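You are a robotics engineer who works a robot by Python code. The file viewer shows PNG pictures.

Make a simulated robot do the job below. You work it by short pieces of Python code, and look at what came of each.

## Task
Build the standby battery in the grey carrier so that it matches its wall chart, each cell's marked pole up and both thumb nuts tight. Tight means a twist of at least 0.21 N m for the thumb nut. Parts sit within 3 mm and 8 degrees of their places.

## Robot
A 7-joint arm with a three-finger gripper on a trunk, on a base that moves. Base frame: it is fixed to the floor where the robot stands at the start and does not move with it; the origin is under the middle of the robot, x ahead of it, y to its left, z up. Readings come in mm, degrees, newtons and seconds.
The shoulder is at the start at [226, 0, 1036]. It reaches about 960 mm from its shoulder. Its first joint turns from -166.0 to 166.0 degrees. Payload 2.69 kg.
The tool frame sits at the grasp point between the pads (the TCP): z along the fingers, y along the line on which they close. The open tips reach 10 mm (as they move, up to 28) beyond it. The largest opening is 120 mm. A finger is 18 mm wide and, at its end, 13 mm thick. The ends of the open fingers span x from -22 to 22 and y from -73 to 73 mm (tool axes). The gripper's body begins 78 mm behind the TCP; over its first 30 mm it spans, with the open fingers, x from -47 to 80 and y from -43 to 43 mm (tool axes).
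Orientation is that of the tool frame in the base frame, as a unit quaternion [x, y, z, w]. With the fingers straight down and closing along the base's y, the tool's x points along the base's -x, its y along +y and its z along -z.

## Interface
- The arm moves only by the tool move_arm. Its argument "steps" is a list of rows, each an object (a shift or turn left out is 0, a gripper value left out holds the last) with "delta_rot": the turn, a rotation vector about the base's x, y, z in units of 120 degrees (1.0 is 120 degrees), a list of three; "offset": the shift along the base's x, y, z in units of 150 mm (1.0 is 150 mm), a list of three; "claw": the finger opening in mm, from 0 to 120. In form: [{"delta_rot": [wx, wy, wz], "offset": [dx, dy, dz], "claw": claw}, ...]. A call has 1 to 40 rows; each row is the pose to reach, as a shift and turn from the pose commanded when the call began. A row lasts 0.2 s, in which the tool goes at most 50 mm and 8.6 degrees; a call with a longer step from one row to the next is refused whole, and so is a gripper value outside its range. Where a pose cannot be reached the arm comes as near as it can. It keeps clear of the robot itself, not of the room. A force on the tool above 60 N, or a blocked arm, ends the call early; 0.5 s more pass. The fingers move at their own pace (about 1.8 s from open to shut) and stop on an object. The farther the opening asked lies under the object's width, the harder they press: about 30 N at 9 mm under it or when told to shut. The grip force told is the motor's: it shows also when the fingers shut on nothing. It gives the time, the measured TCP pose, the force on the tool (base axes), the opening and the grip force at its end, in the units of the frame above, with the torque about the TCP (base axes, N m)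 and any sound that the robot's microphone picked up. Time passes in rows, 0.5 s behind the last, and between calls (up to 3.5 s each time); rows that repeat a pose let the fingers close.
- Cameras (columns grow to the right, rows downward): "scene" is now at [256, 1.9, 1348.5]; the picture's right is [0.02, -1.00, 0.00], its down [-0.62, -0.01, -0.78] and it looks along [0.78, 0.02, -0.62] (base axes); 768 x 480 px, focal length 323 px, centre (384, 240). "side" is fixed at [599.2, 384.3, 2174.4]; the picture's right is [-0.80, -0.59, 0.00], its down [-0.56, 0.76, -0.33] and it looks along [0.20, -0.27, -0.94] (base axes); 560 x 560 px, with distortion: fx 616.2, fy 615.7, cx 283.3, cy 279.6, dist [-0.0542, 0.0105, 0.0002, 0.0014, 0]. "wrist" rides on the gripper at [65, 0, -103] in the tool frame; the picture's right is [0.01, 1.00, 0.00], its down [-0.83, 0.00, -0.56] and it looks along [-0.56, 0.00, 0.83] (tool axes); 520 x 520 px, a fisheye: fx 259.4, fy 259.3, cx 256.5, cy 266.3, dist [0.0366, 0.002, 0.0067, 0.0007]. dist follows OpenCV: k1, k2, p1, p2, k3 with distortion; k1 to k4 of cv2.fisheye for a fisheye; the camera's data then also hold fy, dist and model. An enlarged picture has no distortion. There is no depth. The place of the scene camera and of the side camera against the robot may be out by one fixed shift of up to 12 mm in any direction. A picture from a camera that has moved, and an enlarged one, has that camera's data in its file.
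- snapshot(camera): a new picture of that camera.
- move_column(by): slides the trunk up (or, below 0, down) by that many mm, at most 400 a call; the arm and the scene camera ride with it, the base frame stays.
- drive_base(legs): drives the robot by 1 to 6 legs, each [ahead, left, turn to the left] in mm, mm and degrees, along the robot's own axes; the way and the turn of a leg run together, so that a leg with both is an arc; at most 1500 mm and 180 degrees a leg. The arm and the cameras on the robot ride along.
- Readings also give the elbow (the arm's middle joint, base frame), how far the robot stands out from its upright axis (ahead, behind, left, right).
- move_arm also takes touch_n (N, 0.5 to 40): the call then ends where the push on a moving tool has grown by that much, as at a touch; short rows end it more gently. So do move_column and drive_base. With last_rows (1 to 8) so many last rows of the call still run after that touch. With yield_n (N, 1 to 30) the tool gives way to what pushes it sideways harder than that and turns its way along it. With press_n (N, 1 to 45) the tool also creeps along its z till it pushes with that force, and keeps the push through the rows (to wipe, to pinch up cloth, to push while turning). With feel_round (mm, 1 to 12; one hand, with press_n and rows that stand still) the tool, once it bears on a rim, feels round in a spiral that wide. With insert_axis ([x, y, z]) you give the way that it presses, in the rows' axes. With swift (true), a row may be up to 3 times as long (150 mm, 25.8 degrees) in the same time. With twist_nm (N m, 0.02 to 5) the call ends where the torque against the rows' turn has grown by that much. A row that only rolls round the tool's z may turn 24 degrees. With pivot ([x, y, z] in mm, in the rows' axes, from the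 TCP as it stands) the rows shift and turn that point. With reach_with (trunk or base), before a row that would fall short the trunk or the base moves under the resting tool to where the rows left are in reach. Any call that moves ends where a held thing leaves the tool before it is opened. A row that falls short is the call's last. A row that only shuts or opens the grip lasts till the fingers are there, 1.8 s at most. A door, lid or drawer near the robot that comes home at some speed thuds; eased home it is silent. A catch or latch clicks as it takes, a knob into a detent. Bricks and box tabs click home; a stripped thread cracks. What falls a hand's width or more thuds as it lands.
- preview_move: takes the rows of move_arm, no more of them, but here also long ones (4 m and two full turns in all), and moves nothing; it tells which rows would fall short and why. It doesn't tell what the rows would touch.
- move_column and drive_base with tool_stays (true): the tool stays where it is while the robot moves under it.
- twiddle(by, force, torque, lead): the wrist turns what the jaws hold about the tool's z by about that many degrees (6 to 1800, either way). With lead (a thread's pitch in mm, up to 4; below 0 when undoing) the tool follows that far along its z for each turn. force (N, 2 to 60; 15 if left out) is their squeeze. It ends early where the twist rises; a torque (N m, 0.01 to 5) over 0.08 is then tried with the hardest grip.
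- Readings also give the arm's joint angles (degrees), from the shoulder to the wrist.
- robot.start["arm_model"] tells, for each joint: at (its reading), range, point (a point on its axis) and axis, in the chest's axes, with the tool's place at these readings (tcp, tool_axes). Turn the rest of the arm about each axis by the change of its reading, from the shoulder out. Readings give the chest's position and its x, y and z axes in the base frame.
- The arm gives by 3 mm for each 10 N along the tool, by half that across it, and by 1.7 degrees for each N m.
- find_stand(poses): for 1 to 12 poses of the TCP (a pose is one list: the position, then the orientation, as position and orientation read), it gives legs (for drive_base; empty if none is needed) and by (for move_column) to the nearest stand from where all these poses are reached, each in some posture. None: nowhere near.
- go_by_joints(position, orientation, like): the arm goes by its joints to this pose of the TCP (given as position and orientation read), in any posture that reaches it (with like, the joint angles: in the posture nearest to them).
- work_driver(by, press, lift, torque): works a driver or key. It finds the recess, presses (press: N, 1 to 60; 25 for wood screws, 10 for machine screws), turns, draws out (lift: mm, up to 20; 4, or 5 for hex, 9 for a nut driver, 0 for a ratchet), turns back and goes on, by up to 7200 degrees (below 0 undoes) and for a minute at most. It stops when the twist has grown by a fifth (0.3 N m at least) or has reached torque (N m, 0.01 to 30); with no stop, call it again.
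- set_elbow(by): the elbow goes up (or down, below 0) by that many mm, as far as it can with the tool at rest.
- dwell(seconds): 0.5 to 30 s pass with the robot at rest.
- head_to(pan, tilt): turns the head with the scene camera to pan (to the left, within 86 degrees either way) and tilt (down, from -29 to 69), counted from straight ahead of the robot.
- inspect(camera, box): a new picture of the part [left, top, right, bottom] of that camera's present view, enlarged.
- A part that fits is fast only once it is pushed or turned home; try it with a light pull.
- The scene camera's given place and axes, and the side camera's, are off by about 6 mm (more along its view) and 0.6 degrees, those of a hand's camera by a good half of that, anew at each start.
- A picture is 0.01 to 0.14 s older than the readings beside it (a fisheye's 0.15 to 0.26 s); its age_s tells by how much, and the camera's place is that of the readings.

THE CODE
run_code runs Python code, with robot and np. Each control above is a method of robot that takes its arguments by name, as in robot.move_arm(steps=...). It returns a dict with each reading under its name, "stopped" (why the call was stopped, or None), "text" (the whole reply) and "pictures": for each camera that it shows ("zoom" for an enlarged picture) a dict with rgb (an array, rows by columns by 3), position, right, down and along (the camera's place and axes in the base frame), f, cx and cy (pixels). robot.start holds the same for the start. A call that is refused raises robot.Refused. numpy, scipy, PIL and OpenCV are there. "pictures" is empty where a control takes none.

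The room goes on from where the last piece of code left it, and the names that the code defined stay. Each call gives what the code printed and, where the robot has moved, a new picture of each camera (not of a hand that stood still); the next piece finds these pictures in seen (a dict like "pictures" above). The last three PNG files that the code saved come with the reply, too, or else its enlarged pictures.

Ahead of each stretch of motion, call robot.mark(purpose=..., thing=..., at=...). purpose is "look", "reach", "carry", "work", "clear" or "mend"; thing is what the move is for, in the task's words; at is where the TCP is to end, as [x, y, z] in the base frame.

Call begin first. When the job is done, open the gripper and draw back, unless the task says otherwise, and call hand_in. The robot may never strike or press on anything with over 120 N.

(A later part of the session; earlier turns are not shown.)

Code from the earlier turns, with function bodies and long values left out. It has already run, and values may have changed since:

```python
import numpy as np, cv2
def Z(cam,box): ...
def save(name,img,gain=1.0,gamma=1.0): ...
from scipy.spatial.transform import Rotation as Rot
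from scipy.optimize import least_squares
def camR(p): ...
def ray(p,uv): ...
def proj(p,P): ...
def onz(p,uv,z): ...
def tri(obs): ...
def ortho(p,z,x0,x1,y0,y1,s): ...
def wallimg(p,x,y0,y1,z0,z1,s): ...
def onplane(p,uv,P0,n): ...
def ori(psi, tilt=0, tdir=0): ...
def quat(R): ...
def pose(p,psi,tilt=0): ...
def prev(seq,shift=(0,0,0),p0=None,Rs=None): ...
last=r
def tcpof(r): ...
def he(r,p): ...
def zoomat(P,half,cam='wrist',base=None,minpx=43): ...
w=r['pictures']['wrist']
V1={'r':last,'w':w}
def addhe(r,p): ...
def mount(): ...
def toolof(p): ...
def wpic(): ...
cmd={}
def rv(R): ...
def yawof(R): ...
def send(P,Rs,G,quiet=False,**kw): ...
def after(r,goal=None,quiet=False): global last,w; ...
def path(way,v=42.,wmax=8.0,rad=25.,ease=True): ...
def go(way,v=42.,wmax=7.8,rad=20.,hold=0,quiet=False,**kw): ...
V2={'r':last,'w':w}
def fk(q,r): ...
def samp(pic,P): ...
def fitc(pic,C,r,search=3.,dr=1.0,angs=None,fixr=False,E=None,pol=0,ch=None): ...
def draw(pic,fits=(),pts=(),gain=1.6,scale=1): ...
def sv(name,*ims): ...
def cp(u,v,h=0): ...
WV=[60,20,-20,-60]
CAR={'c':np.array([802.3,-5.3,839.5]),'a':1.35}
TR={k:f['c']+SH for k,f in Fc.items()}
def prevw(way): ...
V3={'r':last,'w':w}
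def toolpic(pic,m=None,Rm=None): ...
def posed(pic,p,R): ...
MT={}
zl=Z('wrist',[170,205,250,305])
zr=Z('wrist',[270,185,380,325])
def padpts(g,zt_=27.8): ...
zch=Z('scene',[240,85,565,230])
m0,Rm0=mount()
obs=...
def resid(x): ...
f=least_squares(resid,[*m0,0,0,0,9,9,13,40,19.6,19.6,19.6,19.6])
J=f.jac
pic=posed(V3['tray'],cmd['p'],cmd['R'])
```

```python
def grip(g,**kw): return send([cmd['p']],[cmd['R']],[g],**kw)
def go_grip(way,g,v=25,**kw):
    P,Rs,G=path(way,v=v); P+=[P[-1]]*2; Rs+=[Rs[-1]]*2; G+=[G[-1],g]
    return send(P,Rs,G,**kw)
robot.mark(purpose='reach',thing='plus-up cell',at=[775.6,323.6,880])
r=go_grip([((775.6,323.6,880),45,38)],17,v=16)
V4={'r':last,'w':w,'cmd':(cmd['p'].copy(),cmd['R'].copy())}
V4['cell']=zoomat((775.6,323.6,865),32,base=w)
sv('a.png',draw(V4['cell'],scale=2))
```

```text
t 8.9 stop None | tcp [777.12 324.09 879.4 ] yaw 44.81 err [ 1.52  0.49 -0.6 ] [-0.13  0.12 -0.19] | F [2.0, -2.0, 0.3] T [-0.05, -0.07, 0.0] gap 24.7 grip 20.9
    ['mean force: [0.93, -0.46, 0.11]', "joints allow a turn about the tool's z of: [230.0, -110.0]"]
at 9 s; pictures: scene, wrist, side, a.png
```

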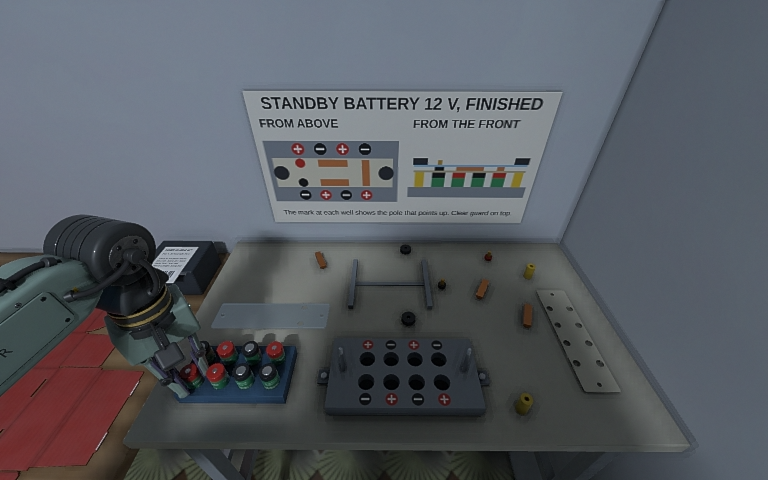

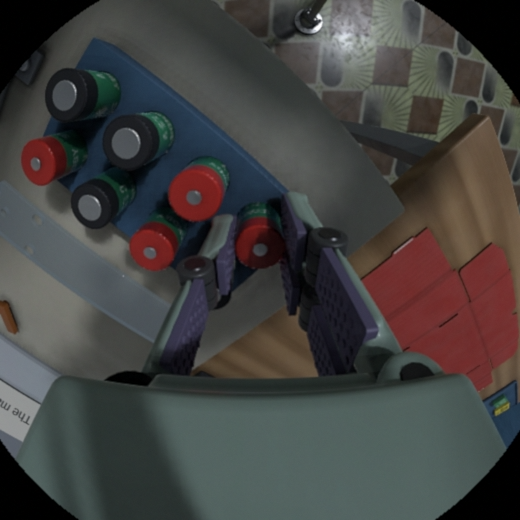

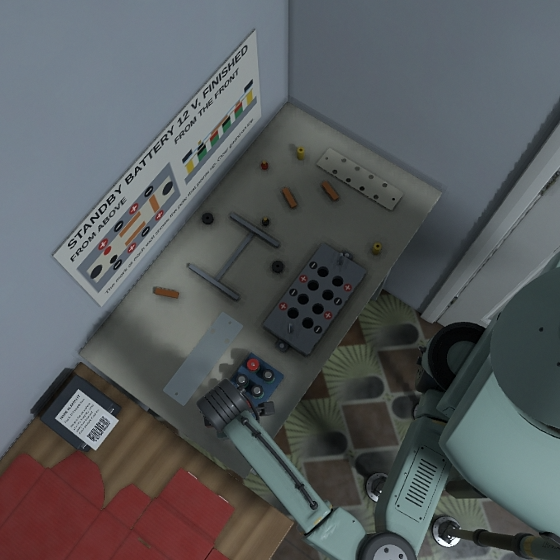

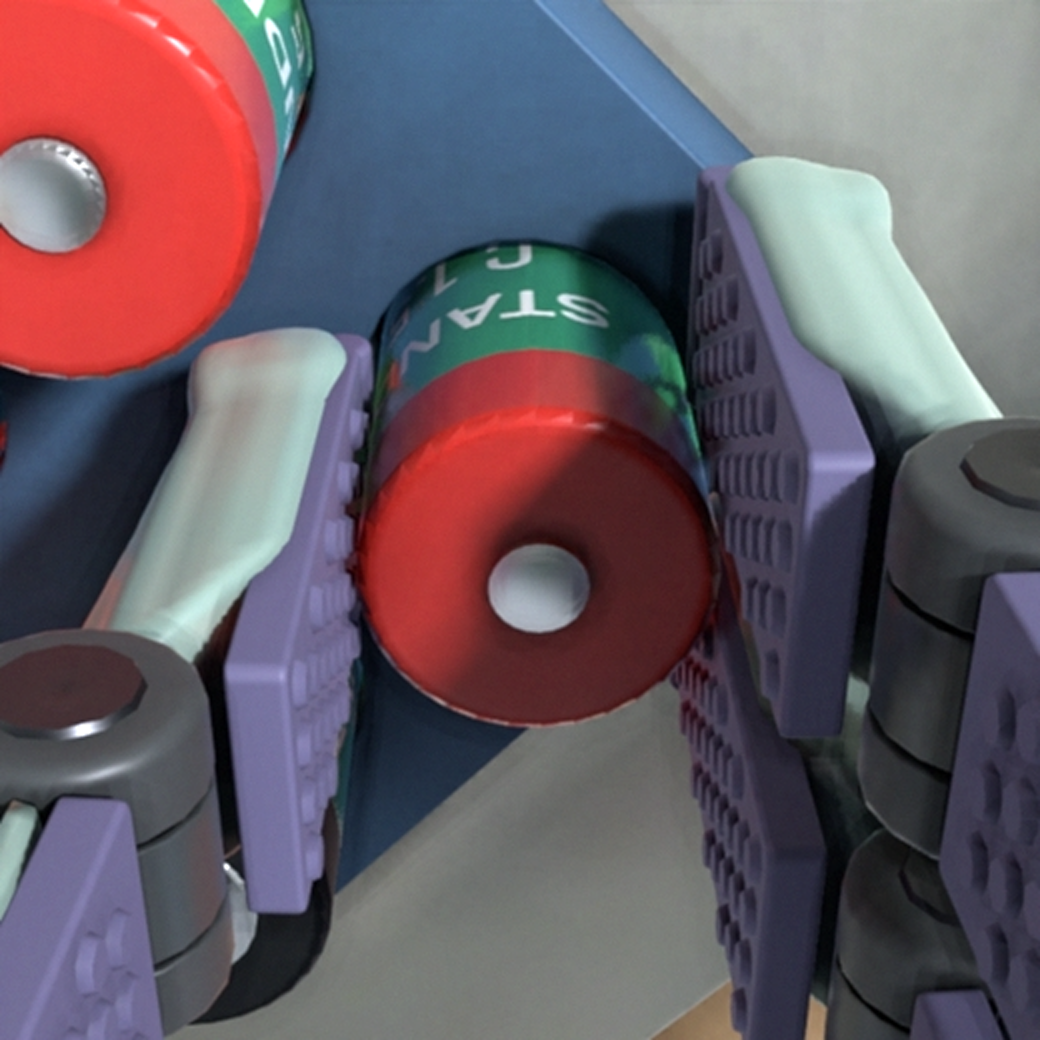

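```python
V4['tray']=zoomat((795,255,871),75,base=w)
CAR['c']=np.array([802.3,-3.5,839.5])
t=cp(-20,-60)
print(t)
robot.mark(purpose='carry',thing='plus-up cell',at=[float(t[0]),float(t[1]),880.])
r=go([((775.6,323.6,900),None,None),((775.6,323.6,950),None,None),((777,280,968),None,None),((t[0],t[1]+40,968),None,None),((t[0],t[1],940),None,None),((t[0],t[1],905),None,None)],v=36,hold=2)
def view(**z):
    V={'r':last,'w':w,'cmd':(cmd['p'].copy(),cmd['R'].copy())}
    pw=posed(w,*V['cmd'])
    for k,(P,h) in z.items(): V[k]=zoomat(P,h,base=pw)
    return V
V5=view(cell=(cmd['p']+[0,0,-40],32),car=(cp(0,-10),85))
sv('a.png',draw(V5['cell'],gain=2),draw(V5['car'],gain=2))
print(r['joint angles'])
```

```text
[783.72 -63.95 839.5 ]
t 12.6 stop None | tcp [783.46 -64.6  905.94] yaw 44.85 err [-0.25 -0.64  0.94] [ 0.1   0.05 -0.15] | F [-0.2, -0.8, -0.7] T [0.02, 0.0, 0.0] gap 24.7 grip 20.8
    ['mean force: [0.33, 0.09, -1.01]', "joints allow a turn about the tool's z of: [300.0, -50.0]"]
[-56.3, 107.6, 76.1, 137.4, -112.0, -86.2, -127.0]
at 13 s; pictures: scene, wrist, side, a.png
```

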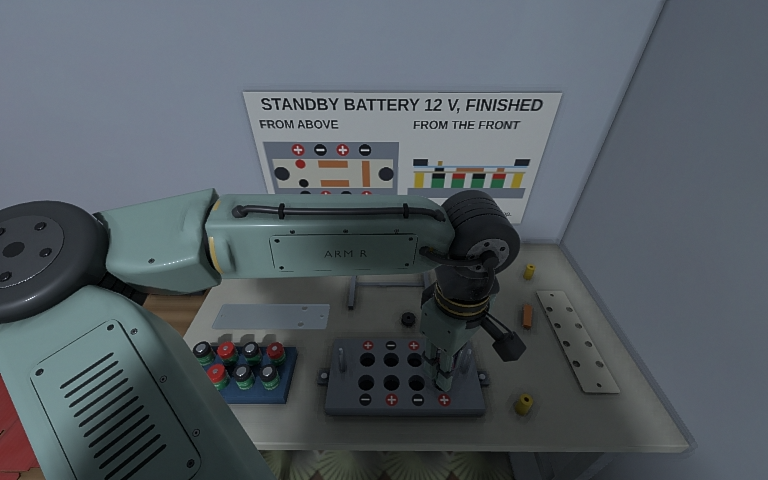

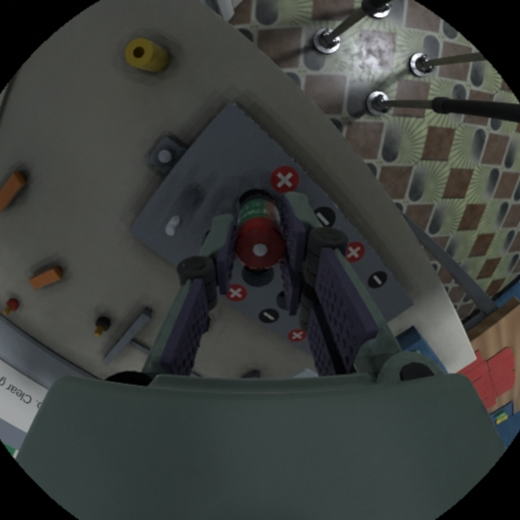

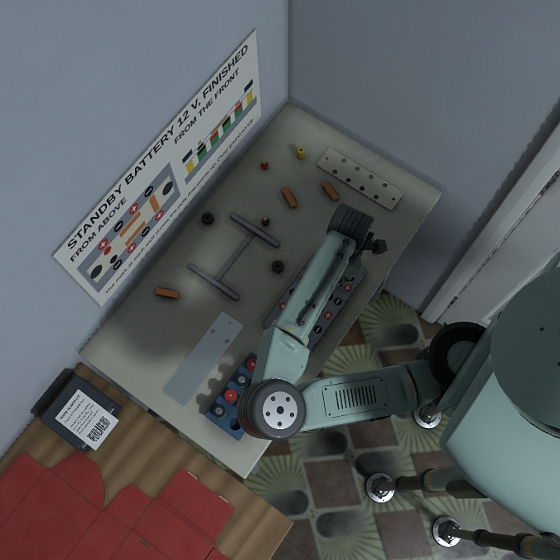

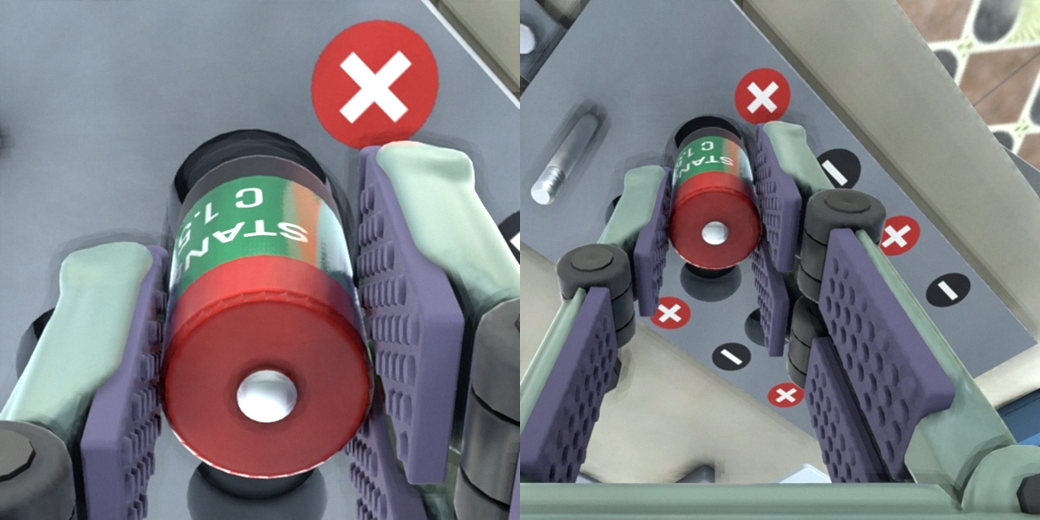

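```python
def edges(pic,circs,search=2.5,dr=0.8,qmin=0.3):
    out=[]
    H,W=pic['rgb'].shape[:2]
    for name,C,r_,pol in circs:
        u=proj(pic,C)[0]
        if not(0<u[0]<W and 0<u[1]<H) or (C-pic['position'])@pic['along']<=0: continue
        f=fitc(pic,C,r_,search=search,dr=dr,fixr=True,pol=pol,ch=[0,1,0] if pol else None)
        if f is None or f['q']<qmin: continue
        f['name']=name; f['C']=C; f['d']=ray(pic,proj(pic,f['pts']))@camR(pic).T; out.append(f)
    return out
def pnp(E,p,R,srot=0.3,spos=3.):
    def pose_(x): return p+x[:3],Rot.from_rotvec(np.radians(x[3:])).as_matrix()@R
    def res(x):
        pp,RR=pose_(x); o=pp+RR@MT['m']; Rc=RR@MT['R']; out=[]
        for f in E:
            d=f['d']@Rc.T; X=o+d*((f['C'][2]-o[2])/d[:,2])[:,None]
            out.append((np.linalg.norm(X[:,:2]-f['C'][:2],axis=1)-f['r'])/0.15)
        return np.concatenate(out+[x[:3]/spos,x[3:]/srot])
    s=least_squares(res,np.zeros(6),loss='soft_l1'); s=least_squares(res,s.x,loss='cauchy')
    return (*pose_(s.x),s.x,float(np.median(np.abs(s.fun)))*0.15)
V1['cmd']=toolof(V1['w']); V2['cmd']=(np.array([780.,-10,1010]),ori(15))
wells=lambda rr=13.1:[('w%d%d'%(i,j),cp(u,v),rr,-1) for i,u in enumerate((-20,20)) for j,v in enumerate(WV)]
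p_,R_=V2['cmd']
for it in range(2):
    E=edges(posed(V2['carrier'],p_,R_),wells(13.05),search=5 if it==0 else 1); p_,R_,x,e=pnp(E,*V2['cmd'],srot=1); print(len(E),x,e)
pic=posed(V2['carrier'],p_,R_); a=np.radians(CAR['a']); Rz=np.array([[np.cos(a),np.sin(a)],[-np.sin(a),np.cos(a)]])
for u in (-45,45):
    for v in WV:
        f=fitc(pic,cp(u,v),9.5,search=3,dr=1,pol=-1,ch=[0,1,0]); print(u,v,Rz@(f['c']-CAR['c'])[:2],'r %.2f q %.2f'%(f['r'],f['q']))
```

```text
8 [-2.04 -0.96 -1.33 -0.14 -0.51  0.15] 0.048124697541777575
8 [-2.09 -0.92 -1.36 -0.15 -0.53  0.15] 0.04668555694892973
-45 60 [-47.11  60.02] r 9.32 q 1.00
-45 20 [-47.12  19.92] r 9.37 q 1.00
-45 -20 [-47.12 -20.01] r 9.42 q 1.00
-45 -60 [-47.13 -60.11] r 9.39 q 1.00
45 60 [47.12 60.08] r 9.31 q 1.00
45 20 [47.11 19.96] r 9.37 q 1.00
45 -20 [ 47.11 -19.99] r 9.41 q 1.00
45 -60 [ 47.09 -60.11] r 9.36 q 1.00
at 13 s; pictures: none, as the robot has not moved
```

```python
marks=lambda:[('m%d%d'%(i,j),cp(u,v),9.47,-1) for i,u in enumerate((-47.1,47.1)) for j,v in enumerate(WV)]
def visible(pw,C,marg=25):
    u=proj(pw,C)[0]; return marg<u[0]<520-marg and marg<u[1]<378 and np.hypot(u[0]-260,u[1]-260)<300
def localize(circs,V=None,extra=(),search=4.,qmin=0.45,show=True):
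    """true tool pose in the carrier-fixed frame, from the wrist camera"""
    p0,R0_=cmd['p'].copy(),cmd['R'].copy(); pw=posed(w,p0,R0_)
    Zs=[(c,zoomat(c[1],c[2]+6,base=pw)) for c in circs if visible(pw,c[1])]
    p_,R_=p0,R0_
    for it in range(3):
        E=[]
        for c,z in Zs: E+=edges(posed(z,p_,R_),[c],search=search if it==0 else 0.8,dr=0.8 if it==0 else 0.5,qmin=qmin if it<2 else 0.25)
        p_,R_,x,e=pnp(E,p0,R0_)
    if show: print('loc: used',[(f['name'],round(f['q'],2)) for f in E],'dp',x[:3],'drot',x[3:],'res %.3f'%e)
    if V is not None: V['loc']=(p_,R_); V['E']=E
    return p_,R_
p_,R_=localize(marks(),V5)
pic=posed(V5['cell'],p_,R_)
fw=fitc(pic,cp(-20,-60),13.2,search=1,dr=.6,angs=np.arange(150,300,3),fixr=True,pol=-1); print('well',fw['c'],cp(-20,-60),fw['q'])
# cell in the tool frame
tp=toolpic(V5['cell'])
for zt_ in (7,8,9,10):
    ft=fitc(tp,onz(tp,(268,375),zt_)[0],12.8,search=1.5,dr=.8,angs=np.arange(100,260,3)); print(zt_,ft['c'],ft['r'],ft['q'])
fb=fitc(tp,(0,0,56.5),12.8,search=3,dr=.6,angs=np.arange(-70,70,2),fixr=True); print('foot',fb['c'],fb['q'])
fp=fitc(tp,onz(tp,(267,396),7.5)[0],3.6,search=1,dr=.6,pol=1,ch=[0,1,0]); print('pole',fp['c'],fp['r'],fp['q'])
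sv('a.png',draw(tp,[ft,fb,fp],gain=2.2,scale=2))
```

```text
loc: used [('m00', np.float64(1.0)), ('m01', np.float64(0.7)), ('m02', np.float64(0.53)), ('m03', np.float64(0.89)), ('m10', np.float64(0.89)), ('m11', np.float64(1.0)), ('m12', np.float64(0.81)), ('m13', np.float64(0.38))] dp [-0.84  1.07 -2.29] drot [ 0.23 -0.06  0.07] res 0.061
well [783.61 -63.95 839.5 ] [783.72 -63.95 839.5 ] 0.9
7 [-0.32  0.34  7.  ] 12.301249775856432 0.7407407407407407
8 [-0.63  0.51  8.  ] 12.669742259215338 0.7592592592592593
9 [-1.21  0.53  9.  ] 12.775161596390422 0.7222222222222222
10 [-1.83  0.54 10.  ] 12.85458344581658 0.7407407407407407
foot [ 2.84 -1.39 56.5 ] 0.9571428571428572
pole [-1.17  0.53  7.5 ] 3.5654902870691303 1.0
at 13 s; pictures: a.png
```

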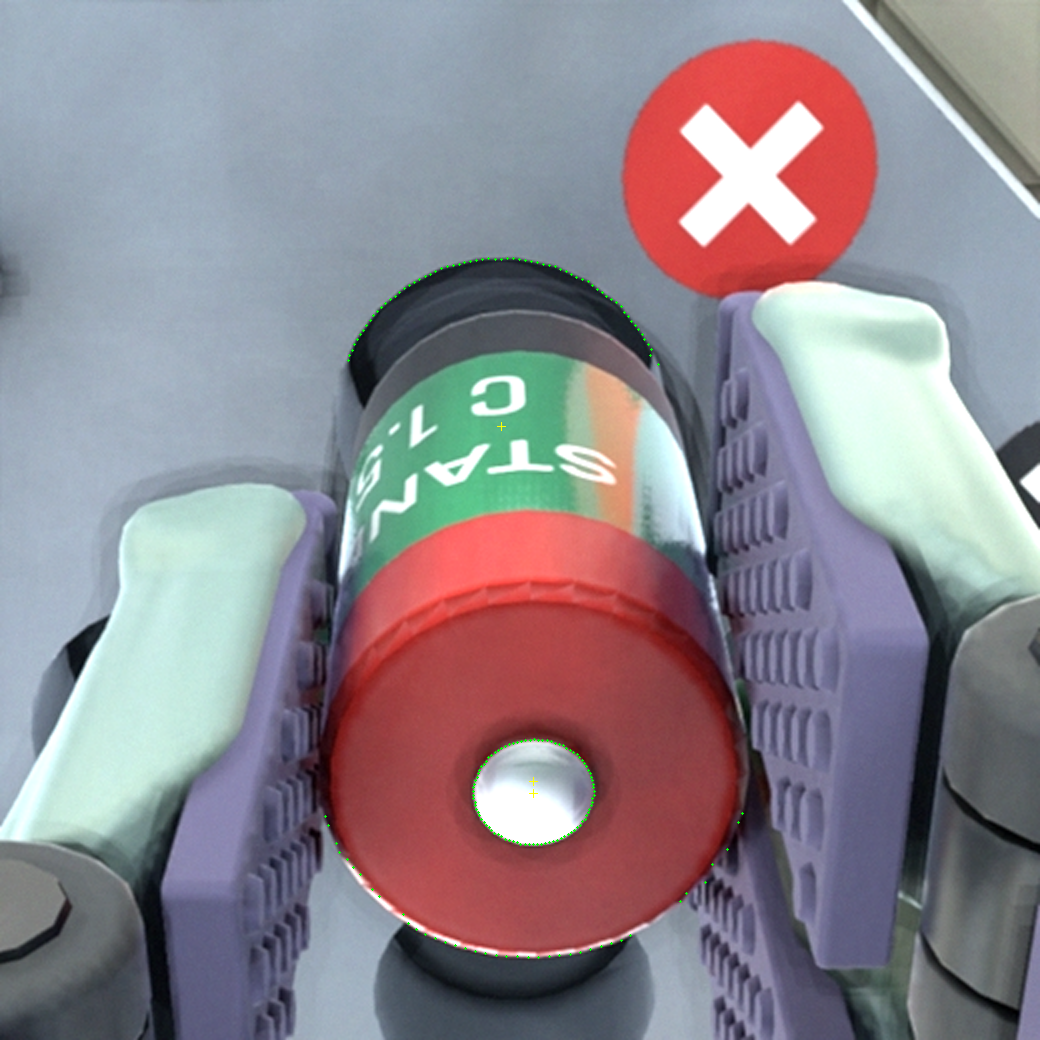

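```python
def poles(pic,names,ztop,guess,search=3):
    out={}
    for k in names:
        red=COL[k]=='R'
        f=fitc(pic,np.r_[guess[k][:2],ztop],3.55 if red else 7.0,search=search,dr=.7,pol=1,ch=[0,1,0])
        if f is not None and f['q']>0.6: out[k]=f
    return out
COL=dict(f0='B',f1='R',f2='B',f3='R',n0='R',n1='R',n2='B',n3='B')
GRID={k:np.array([20. if k[0]=='f' else -20.,WV[int(k[1])]]) for k in COL}
def simfit(A,B):
    A=np.array(A);B=np.array(B); a=(A-A.mean(0))@[1,1j]; b=(B-B.mean(0))@[1,1j]; s=(a.conj()@b)/(a.conj()@a)
    c=B.mean(0)@[1,1j]-s*(A.mean(0)@[1,1j]); return abs(s),np.degrees(np.angle(s)),np.array([c.real,c.imag]),np.abs(b-s*a)
for V in (V3,V4):
    pic=posed(V['tray'],*V['cmd']); ps=poles(pic,COL,872.5,{k:TR[k]+[1.2,-.5,0] for k in TR})
    for k,f in ps.items(): print(k,f['c'],'r %.2f q %.2f'%(f['r'],f['q']))
    s,a,c,e=simfit([GRID[k] for k in ps],[ps[k]['c'][:2] for k in ps]); zc_=pic['position'][2]
    print('scale',s,'ang',a,c,e,'ztop',zc_-(zc_-872.5)/s)
for zf in (55,56,57,58):
    fb=fitc(tp,(-1.0-(zf-56.5)*.33,0.3,zf),12.7,search=1.2,dr=.5,angs=np.arange(-60,60,2),fixr=True,pol=1); print('foot',fb['c'],fb['q'])
fg=fitc(tp,onz(tp,(259,176),47)[0]-[12.8,0,0],12.8,search=1.2,dr=.5,angs=np.arange(-60,30,2),fixr=True,pol=1,ch=[-1,1,0]); print('green/black',fg['c'],fg['q'])
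fr=fitc(tp,onz(tp,(265,255),18)[0]-[12.8,0,0],12.8,search=1.2,dr=.5,angs=np.arange(-60,60,2),fixr=True,pol=1,ch=[1,-1,0]); print('red/green',fr['c'],fr['q'])
sv('a.png',draw(tp,[fb,fg,fr],gain=2.2,scale=2))
```

```text
f1 [818.01 283.77 872.5 ] r 3.56 q 1.00
f2 [819.02 243.66 872.5 ] r 7.15 q 1.00
f3 [819.81 203.68 872.5 ] r 3.55 q 1.00
n0 [777.05 322.92 872.5 ] r 3.54 q 1.00
n1 [777.96 282.82 872.5 ] r 3.50 q 1.00
n2 [778.88 242.76 872.5 ] r 7.10 q 1.00
n3 [779.8  202.71 872.5 ] r 7.09 q 1.00
scale 1.0017944191855788 ang 1.3104972652943476 [798.45 263.27] [0.02 0.08 0.07 0.02 0.02 0.02 0.01] ztop 872.7619865995526
f1 [818.42 284.62 872.5 ] r 3.70 q 1.00
f2 [819.66 244.   872.5 ] r 7.34 q 0.96
f3 [820.55 203.4  872.5 ] r 3.64 q 0.94
n0 [776.11 324.97 872.5 ] r 3.69 q 1.00
n1 [777.92 283.57 872.5 ] r 3.58 q 1.00
n2 [778.97 243.01 872.5 ] r 7.28 q 1.00
n3 [780.01 202.29 872.5 ] r 7.26 q 1.00
scale 1.020291075232635 ang 1.6175813937877164 [798.62 263.95] [0.3  0.15 0.2  0.56 0.34 0.18 0.13] ztop 874.7326297708065
foot [-0.29 -0.04 55.  ] 0.95
foot [-0.6  -0.05 56.  ] 0.95
foot [-0.92 -0.04 57.  ] 0.95
foot [-1.23 -0.02 58.  ] 0.9333333333333333
green/black [-0.81  0.07 47.  ] 0.9111111111111111
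red/green [-0.55  0.4  18.  ] 0.9833333333333333
at 13 s; pictures: a.png
```

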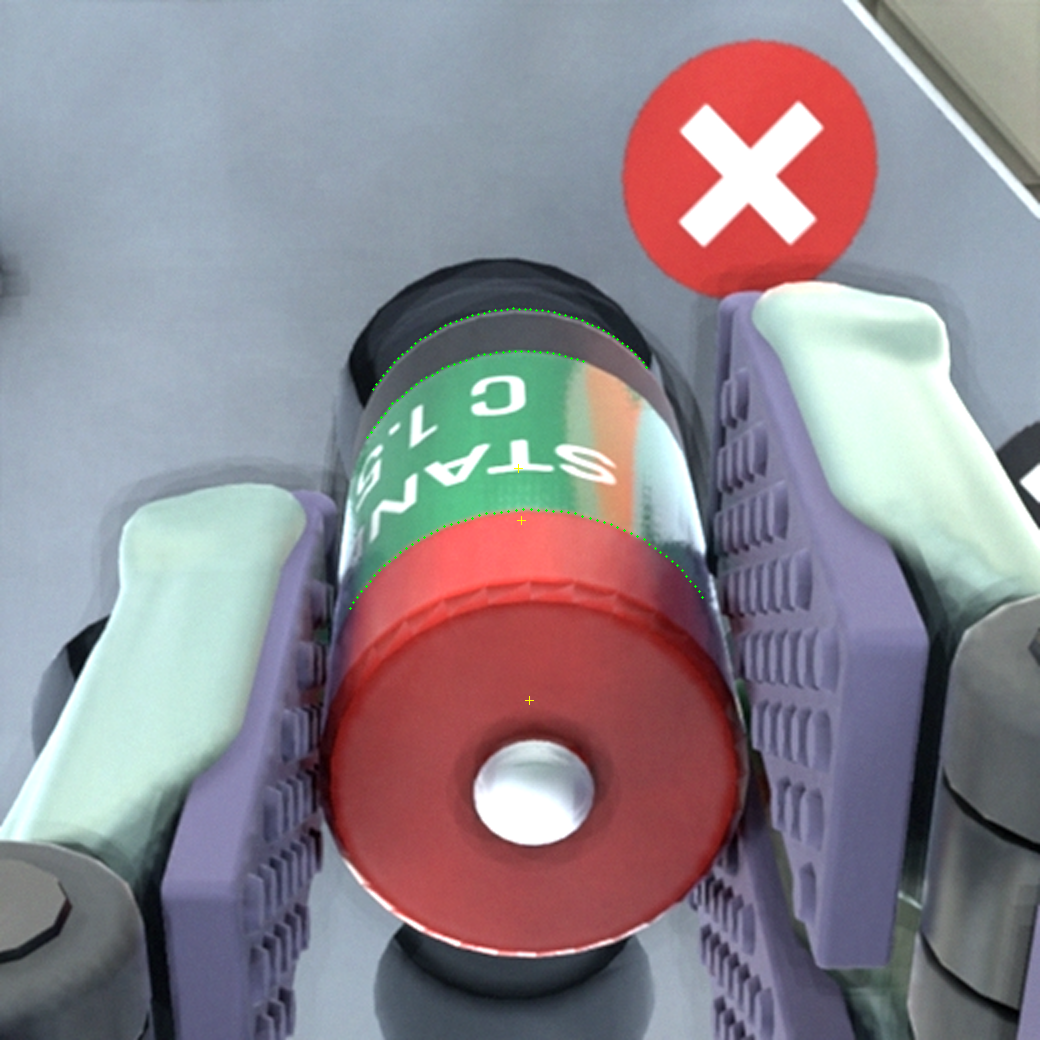

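```python
def insert(foot_t,target,loc,depth,touch=7.,step=4.,over=2.5,R=None,**kw):
    p_,R_=loc; fw_=p_+R_@np.array(foot_t); d=np.array(target)-fw_; h=-d[2]
    print('correction',d)
    p0=cmd['p'].copy(); R=cmd['R'] if R is None else R
    zs_=[h*0.45,h*0.8]+list(np.arange(h+1.0,h+depth+over-1,step))+[h+depth+over]
    P=[p0+[d[0],d[1],-z] for z in zs_]
    r=send(P,[R]*len(P),[cmd['g']]*len(P),touch_n=touch,**kw)
    print('sank below rim (reading) %.1f'%(p0[2]-np.mean([r['position'][2],toolof(w)[0][2]])-h))
    return r
V5['foot']=np.array([-0.2,-0.04,55.3])
r=insert(V5['foot'],cp(-20,-60),V5['loc'],16)
V6=view(cell=(cmd['p']+[0,0,-25],32))
localize(marks(),V6); print(V6['loc'][0],V6['loc'][0]+V6['loc'][1]@V5['foot']-cp(-20,-60))
sv('a.png',draw(V6['cell'],gain=2))
```

```text
correction [ 0.61 -1.41 -7.92]
t 14.9 stop stopped in row 8: the force on the tool changed by as much as was asked; the commanded pose now lies on the row's line, as far along as the tool got | tcp [785.33 -65.78 879.92] yaw 44.87 err [0. 0. 0.] [0. 0. 0.] | F [0.0, -0.1, 0.4] T [0.03, 0.02, 0.0] gap 24.7 grip 21.1
    ["joints allow a turn about the tool's z of: [300.0, -50.0]", "stopped in row 8: the force on the tool changed by as much as was asked; the commanded pose now lies on the row's line, as far along as the tool got"]
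sank below rim (reading) 17.0
loc: used [('m00', np.float64(1.0)), ('m01', np.float64(0.8)), ('m02', np.float64(0.49)), ('m03', np.float64(0.7)), ('m10', np.float64(1.0)), ('m11', np.float64(1.0)), ('m12', np.float64(1.0)), ('m13', np.float64(0.4))] dp [-1.48  1.86 -2.78] drot [0.14 0.03 0.19] res 0.066
[783.85 -63.92 877.14] [  0.29   0.41 -17.65]
at 15 s; pictures: scene, wrist, side, a.png
```

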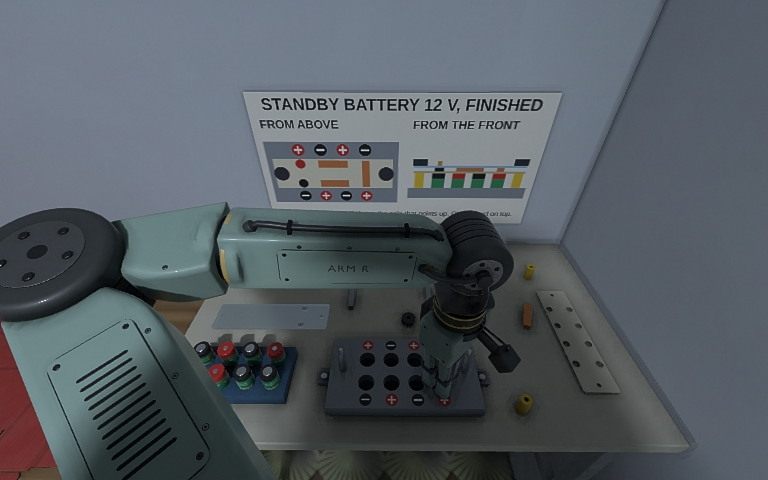

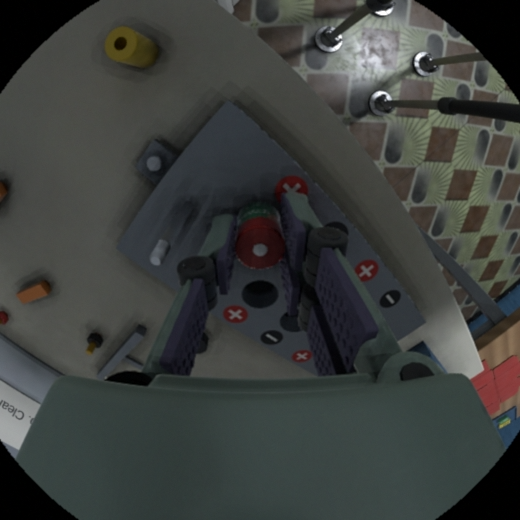

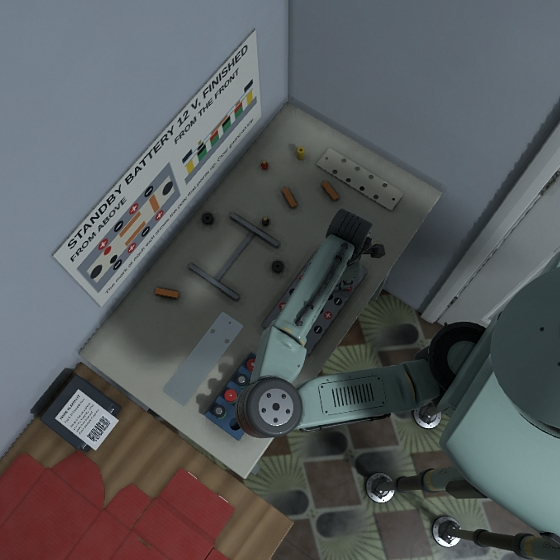

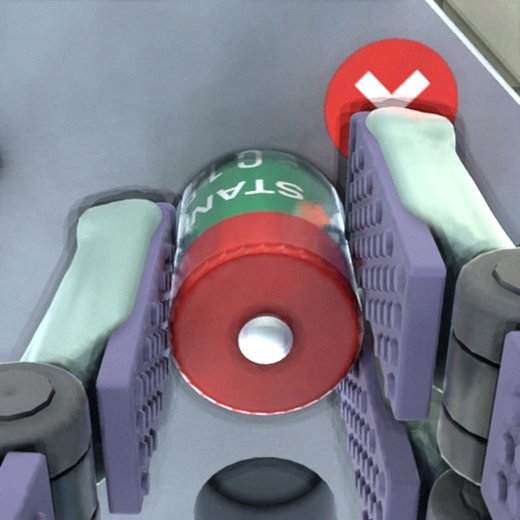

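```python
cmd['p']=V6['loc'][0].copy(); cmd['R']=ori(45)
def after(r,goal=None,quiet=False,line=None):
    global last,w
    last=r; w=wpic(); addhe(r,w); t,R=toolof(w); t=(t+np.array(r['position']))/2+FO
    if goal is not None and not r['stopped']:
        cmd['p'],cmd['R'],cmd['g']=goal
    elif line is not None and "on the row's line" in (r['stopped'] or ''):
        P,Rs=line; best=None
        for i in range(len(P)-1):
            d=P[i+1]-P[i]; s=np.clip((t-P[i])@d/max(d@d,1e-9),0,1); q=P[i]+s*d; e=np.linalg.norm(q-t)
            if best is None or e<best[0]: best=(e,q,Rs[i+1])
        cmd['p'],cmd['R'],cmd['g']=best[1],best[2],goal[2]
    else:
        cmd['p'],cmd['R']=t,R
        if goal is not None: cmd['g']=goal[2]
    if not quiet:
        print('t',r['time'],'stop',(r['stopped'] or '')[:60],'| tcp',t,'yaw %.2f'%yawof(R),'err',t-cmd['p'],rv(R@cmd['R'].T),'| F',r['force'],'T',r['ft_torque'],'gap',r['finger_gap'],'grip',r['grasp_force'])
        extra=[l for l in r['text'].split('\n') if not any(l.startswith(k) for k in ('time','position','orientation','force:','ft_torque','finger_gap','grasp_force','joint angles','elbow','trunk travel','robot x','stands out','chest','head pan','stopped in'))]
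        if extra: print('   ',extra)
    return r
def send(P,Rs,G,quiet=False,**kw):
    rows=[{'offset':[float(v) for v in (p-cmd['p'])/150],'delta_rot':[float(v) for v in rv(R@cmd['R'].T)/120],'claw':float(g)} for p,R,g in zip(P,Rs,G)]
    line=([cmd['p'].copy()]+[np.array(p,float) for p in P],[cmd['R']]+list(Rs))
    r=robot.move_arm(steps=rows,**kw)
    return after(r,(np.array(P[-1],float),Rs[-1],G[-1]),quiet,line)
FO=np.array([-1.0,1.0,-2.6])   # readings -> my carrier-fixed frame
TRAY={'c':np.array([797.6,264.4,871.4]),'a':1.31}
def tp_(k,h=0):
    a=np.radians(TRAY['a']); u,v=GRID[k]; return TRAY['c']+np.array([u*np.cos(a)-v*np.sin(a),u*np.sin(a)+v*np.cos(a),h])
def release(g,up,thing,v=30):
    p=cmd['p'].copy()
    robot.mark(purpose='clear',thing=thing,at=[float(p[0]),float(p[1]),float(p[2]+up)])
    P=[p];Rs=[cmd['R']];G=[g]
    n=max(1,int(np.ceil(up/v)))
    for i in range(n): P.append(p+[0,0,up*(i+1)/n]);Rs.append(cmd['R']);G.append(g)
    return send(P,Rs,G,quiet=True)
release(37,36,'cell')
c=tp_('f0'); p=cmd['p']
robot.mark(purpose='reach',thing='minus-up cell',at=[float(c[0]),float(c[1]),878.])
r=go([((p[0],p[1]+15,945),40,38),((c[0],c[1]-30,945),-42,38),((c[0],c[1],912),-45,38)],hold=1)
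def traylook(names,k):
    V=view(tray=(tp_(k)*.5+TRAY['c']*.5,75),cell=(tp_(k),25))
    pic=posed(V['tray'],*V['cmd']); ps=poles(pic,names,TRAY['c'][2],{n:tp_(n) for n in names},search=3.5)
    if len(ps)>=3:
        s,a,c,e=simfit([GRID[n] for n in ps],[ps[n]['c'][:2] for n in ps]); zc_=pic['position'][2]; zt_=zc_-(zc_-TRAY['c'][2])/s
        print(list(ps),'ang %.2f'%a,e,'ztop %.2f'%zt_)
    else: zt_=TRAY['c'][2]
    pic=posed(V['cell'],*V['cmd']); f=poles(pic,[k],zt_,{k:tp_(k)},search=3.5)[k]
    print('cell',f['c'],'r %.2f'%f['r'],'off',f['c']-tp_(k)); V['top']=f['c']
    sv('a.png',draw(V['tray'],gain=1.5),draw(pic,[f],gain=1.5))
    return V
V7=traylook(['f0','f1','f2','f3','n1','n2','n3'],'f0')
```

```text
t 19.8 stop  | tcp [815.83 323.13 910.77] yaw -45.20 err [-0.39 -1.71 -1.23] [-0.04  0.11 -0.2 ] | F [-0.2, 0.6, -0.6] T [0.0, -0.02, -0.02] gap 36.9 grip 0.1
    ["joints allow a turn about the tool's z of: [140.0, -160.0]"]
['f0', 'n1', 'n2', 'n3'] ang 1.28 [0.05 0.05 0.06 0.06] ztop 872.87
cell [816.4  326.42 872.87] r 7.02 off [0.18 1.58 1.47]
at 20 s; pictures: scene, wrist, side, a.png
```

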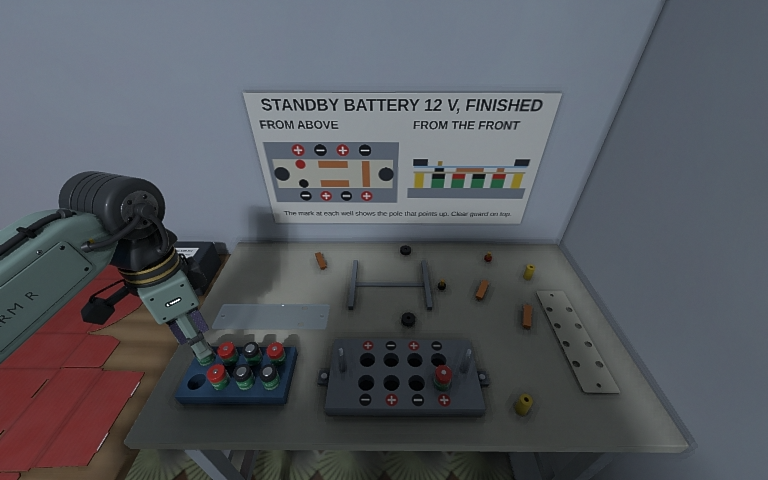

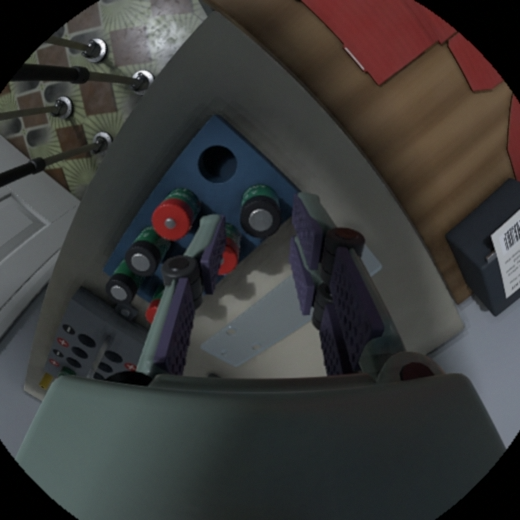

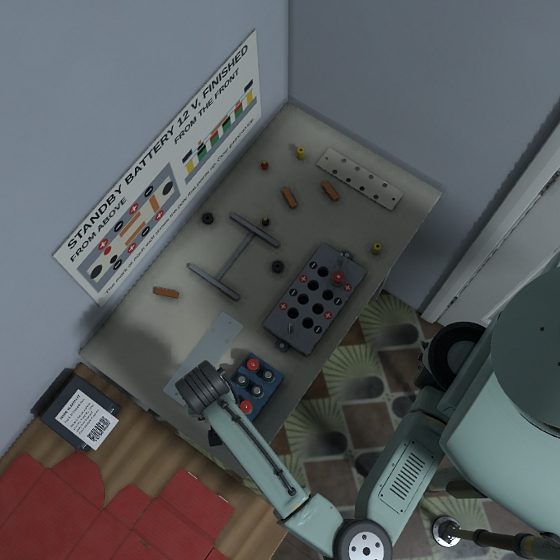

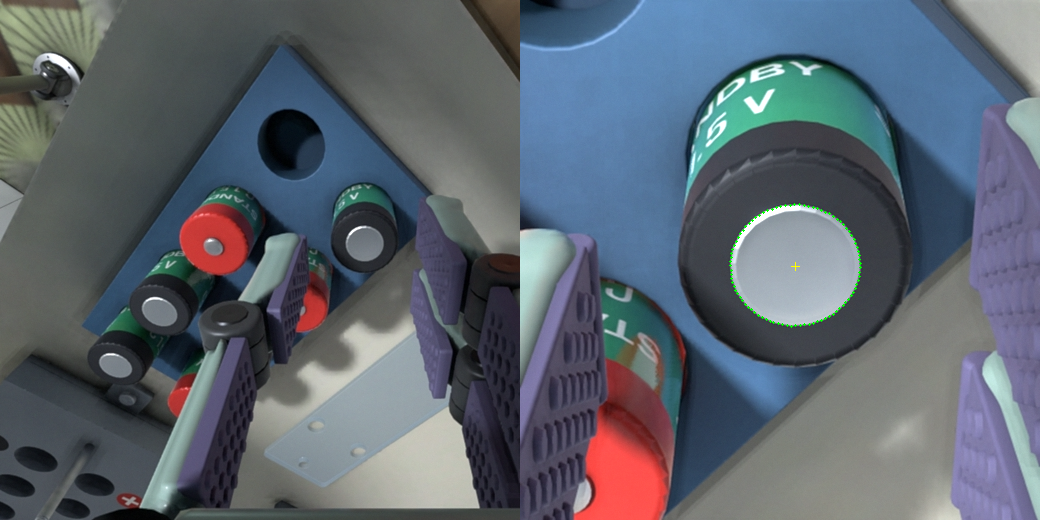

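```python
LEFT=['f1','f2','f3','n1','n2','n3']; GONE=['n0']
pic=posed(V7['tray'],V7['cmd'][0]-[0.18,1.58,1.47],V7['cmd'][1])
for h in (-31,-32,-33):
    f=fitc(pic,tp_('n0',h),13.2,search=1.5,dr=.7,pol=-1); print(h,f['c']-tp_('n0',h),f['r'],f['q'])
def traycircs():
    return [(k,tp_(k),3.55 if COL[k]=='R' else 7.03,1) for k in LEFT]+[('w'+k,tp_(k,TRAYH),13.2,0) for k in GONE]
TRAYH=-32.
def cellfoot(V,red,ztop):
    tp=toolpic(V['cell'])
    fp=fitc(tp,(0,0.3,ztop),3.55 if red else 7.03,search=3,dr=.6,pol=1,ch=[0,1,0])
    zb=ztop+(41.2-1.9 if red else 41.2-2.9)
    fu=fitc(tp,(fp['c'][0],fp['c'][1],ztop+(11.4 if red else 10.6)),12.8,search=1.6,dr=.5,angs=np.arange(-55,55,2),fixr=True,pol=1,ch=[1,-1,0] if red else [1,-1.5,0])
    fg=fitc(tp,(fp['c'][0],fp['c'][1],zb),12.8,search=2.2,dr=.5,angs=np.arange(-55,55,2),fixr=True,pol=1,ch=[-1,1,0])
    fb=fitc(tp,(fg['c'][0],fg['c'][1],ztop+(48.9 if red else 48.0)),12.7,search=0.7,dr=.5,angs=np.arange(-55,55,2),fixr=True,pol=1,ch=[1,1,1] if red else [1,0,0])
    for n,f in (('pole',fp),('band1',fu),('band2',fg),('foot',fb)):
        print(' ',n,None if f is None else (f['c'],'r %.2f q %.2f'%(f['r'],f['q'])))
    V['fits']=(fp,fu,fg,fb)
    return tp
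def take(k,xy,ztop,psi):
    robot.mark(purpose='reach',thing=('plus' if COL[k]=='R' else 'minus')+'-up cell',at=[float(xy[0]),float(xy[1]),float(ztop+7)])
    r=go_grip([((xy[0],xy[1],ztop+7),psi,None)],17,v=16)
    assert 23.5<r['finger_gap']<26 and not r['stopped']
    V={}; p_,R_=localize(traycircs(),V,search=3.5)
    V['ztop']=p_[2]-TRAY['c'][2]; print('cell top at z_t %.2f'%V['ztop'])
    cmd['p']=p_.copy()
    return V
def carry(k,u,v,psi,ztop):
    t=cp(u,v); p=cmd['p'].copy(); zh=CAR['c'][2]+49.5+ztop+7
    robot.mark(purpose='carry',thing=('plus' if COL[k]=='R' else 'minus')+'-up cell',at=[float(t[0]),float(t[1]),878.])
    r=go([(p+[0,0,22],None,None),((p[0],p[1],945),None,None),((p[0]+(t[0]-p[0])*.1,p[1]-35,964),None,None),((t[0],t[1]+25,964),psi,None),((t[0],t[1],942),psi,None),((t[0],t[1],zh),psi,None)],v=36,hold=2)
    V=view(cell=(cmd['p']+[0,0,-35],30))
    localize(marks(),V)
    tp=cellfoot(V,COL[k]=='R',ztop); V['t']=t; V['ztop']=ztop
    sv('a.png',draw(tp,V['fits'],gain=2,scale=2))
    GONE.append(k)
    return V
_=cellfoot(V5,True,5.8)
Vg=take('f0',V7['top'],V7['top'][2],-45)
V8=carry('f0',20,-60,-45,Vg['ztop'])
```

```text
-31 [-0.21  0.39  0.  ] 13.159885513809368 1.0
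-32 [-0.18  0.14  0.  ] 13.237743729635309 1.0
-33 [-0.14 -0.11  0.  ] 13.311179989717708 1.0
  pole (array([-0.18,  0.5 ,  5.8 ]), 'r 3.51 q 1.00')
  band1 (array([-0.22,  0.38, 17.2 ]), 'r 12.80 q 1.00')
  band2 (array([-0.16,  0.11, 45.1 ]), 'r 12.80 q 0.85')
  foot (array([-0.19, -0.04, 54.7 ]), 'r 12.70 q 0.96')
t 21.7 stop  | tcp [816.4  325.63 879.97] yaw -45.13 err [-0.   -0.79  0.1 ] [ 0.    0.2  -0.13] | F [-0.4, -0.1, 1.3] T [-0.01, 0.03, -0.01] gap 24.5 grip 20.4
    ['mean force: [0.07, -0.11, 0.18]', "joints allow a turn about the tool's z of: [140.0, -200.0]"]
loc: used [('f1', np.float64(0.61)), ('f2', np.float64(0.43)), ('f3', np.float64(0.6)), ('n1', np.float64(1.0)), ('n2', np.float64(1.0)), ('n3', np.float64(1.0)), ('wn0', np.float64(0.89))] dp [-0.22 -1.32 -0.63] drot [-0.01 -0.39  0.17] res 0.088
cell top at z_t 7.84
t 25.5 stop  | tcp [822.58 -61.55 904.61] yaw -45.16 err [-1.13  1.46  0.77] [ 0.02  0.19 -0.16] | F [1.2, 0.6, 0.4] T [-0.02, -0.01, 0.02] gap 24.5 grip 18.5
    ['mean force: [0.13, -0.52, -1.14]', "joints allow a turn about the tool's z of: [210.0, -140.0]"]
loc: used [('m01', np.float64(1.0)), ('m02', np.float64(1.0)), ('m03', np.float64(1.0)), ('m10', np.float64(1.0)), ('m11', np.float64(1.0)), ('m12', np.float64(1.0)), ('m13', np.float64(0.54))] dp [-1.88  2.98 -0.04] drot [-0.13 -0.03  0.11] res 0.085
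  pole (array([-0.41,  0.4 ,  7.84]), 'r 7.03 q 1.00')
  band1 (array([-0.75,  0.36, 18.44]), 'r 12.80 q 1.00')
  band2 (array([-0.54,  0.11, 46.14]), 'r 12.80 q 1.00')
  foot (array([-0.22, -0.02, 55.84]), 'r 12.70 q 1.00')
at 25 s; pictures: scene, wrist, side, a.png
```

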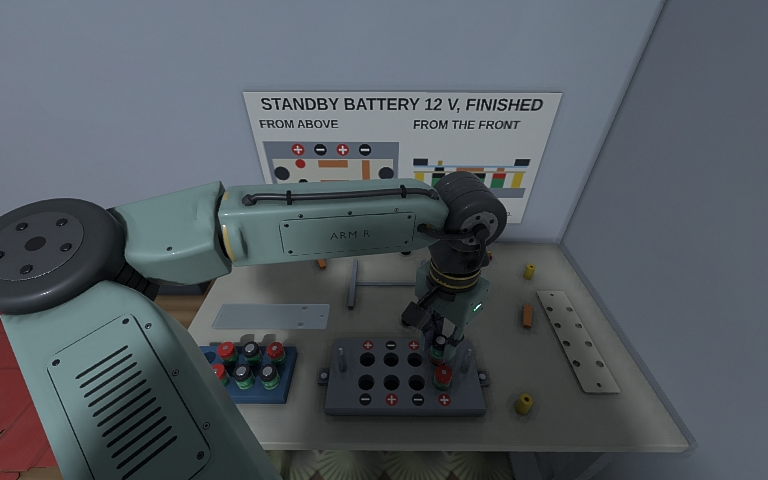

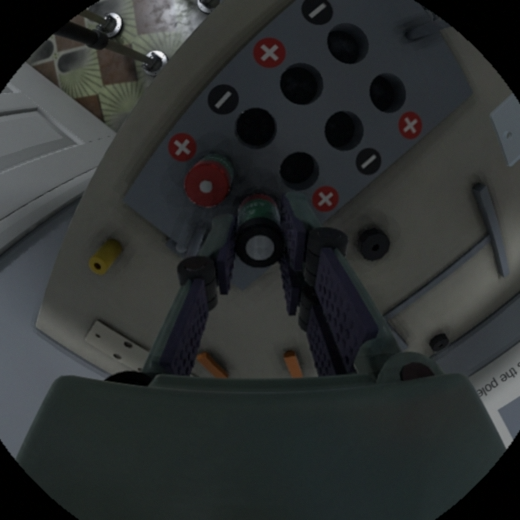

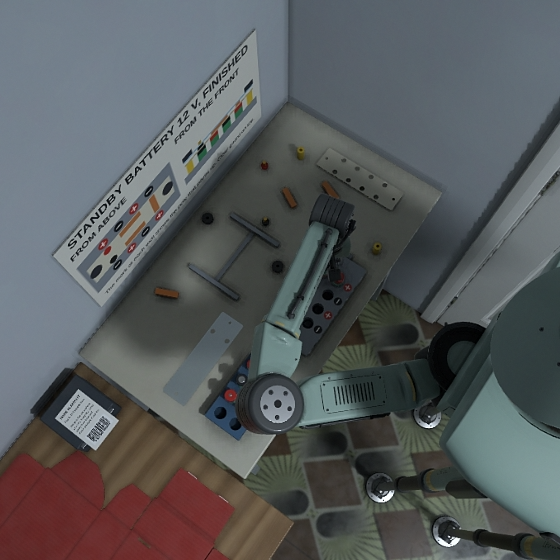

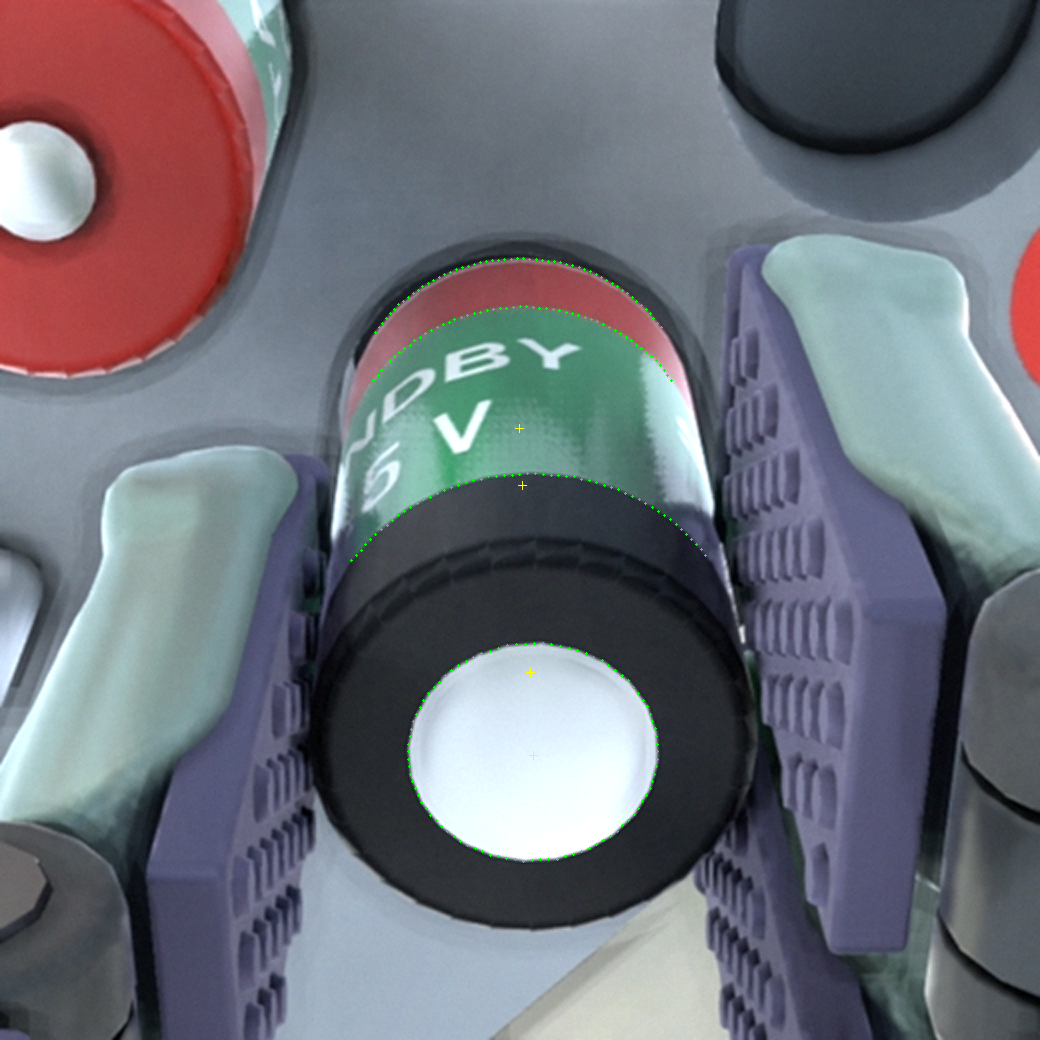

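```python
def put(V):
    fp,fu,fg,fb=V['fits']
    foot=np.array([0.5*fb['c'][0]+0.5*fg['c'][0],0.5*fb['c'][1]+0.5*(fg['c'][1]-0.1),V['ztop']+49.5]); V['foot']=foot
    r=insert(foot,V['t'],V['loc'],17.5,over=2.5)
    W=view(); p_,R_=localize(marks(),W); e=p_+R_@foot-V['t']; print('foot vs well',e)
    cmd['p']=p_.copy()
    return e
e=put(V8)
```

```text
correction [ 1.58 -2.58 -6.96]
t 27.3 stop  | tcp [824.57 -64.55 879.32] yaw -45.02 err [-0.72  1.04  2.45] [ 0.05  0.02 -0.02] | F [-1.8, 1.0, 2.6] T [-0.02, 0.04, 0.01] gap 24.5 grip 17.6
    ["joints allow a turn about the tool's z of: [210.0, -140.0]"]
sank below rim (reading) 15.0
loc: used [('m01', np.float64(1.0)), ('m02', np.float64(1.0)), ('m03', np.float64(1.0)), ('m10', np.float64(1.0)), ('m11', np.float64(1.0)), ('m12', np.float64(0.99)), ('m13', np.float64(0.42))] dp [-0.9   2.27  5.12] drot [0.04 0.06 0.15] res 0.086
foot vs well [  0.89  -0.54 -14.84]
at 27 s; pictures: scene, wrist, side, 111_zoom.png, 112_zoom.png, 113_zoom.png
```

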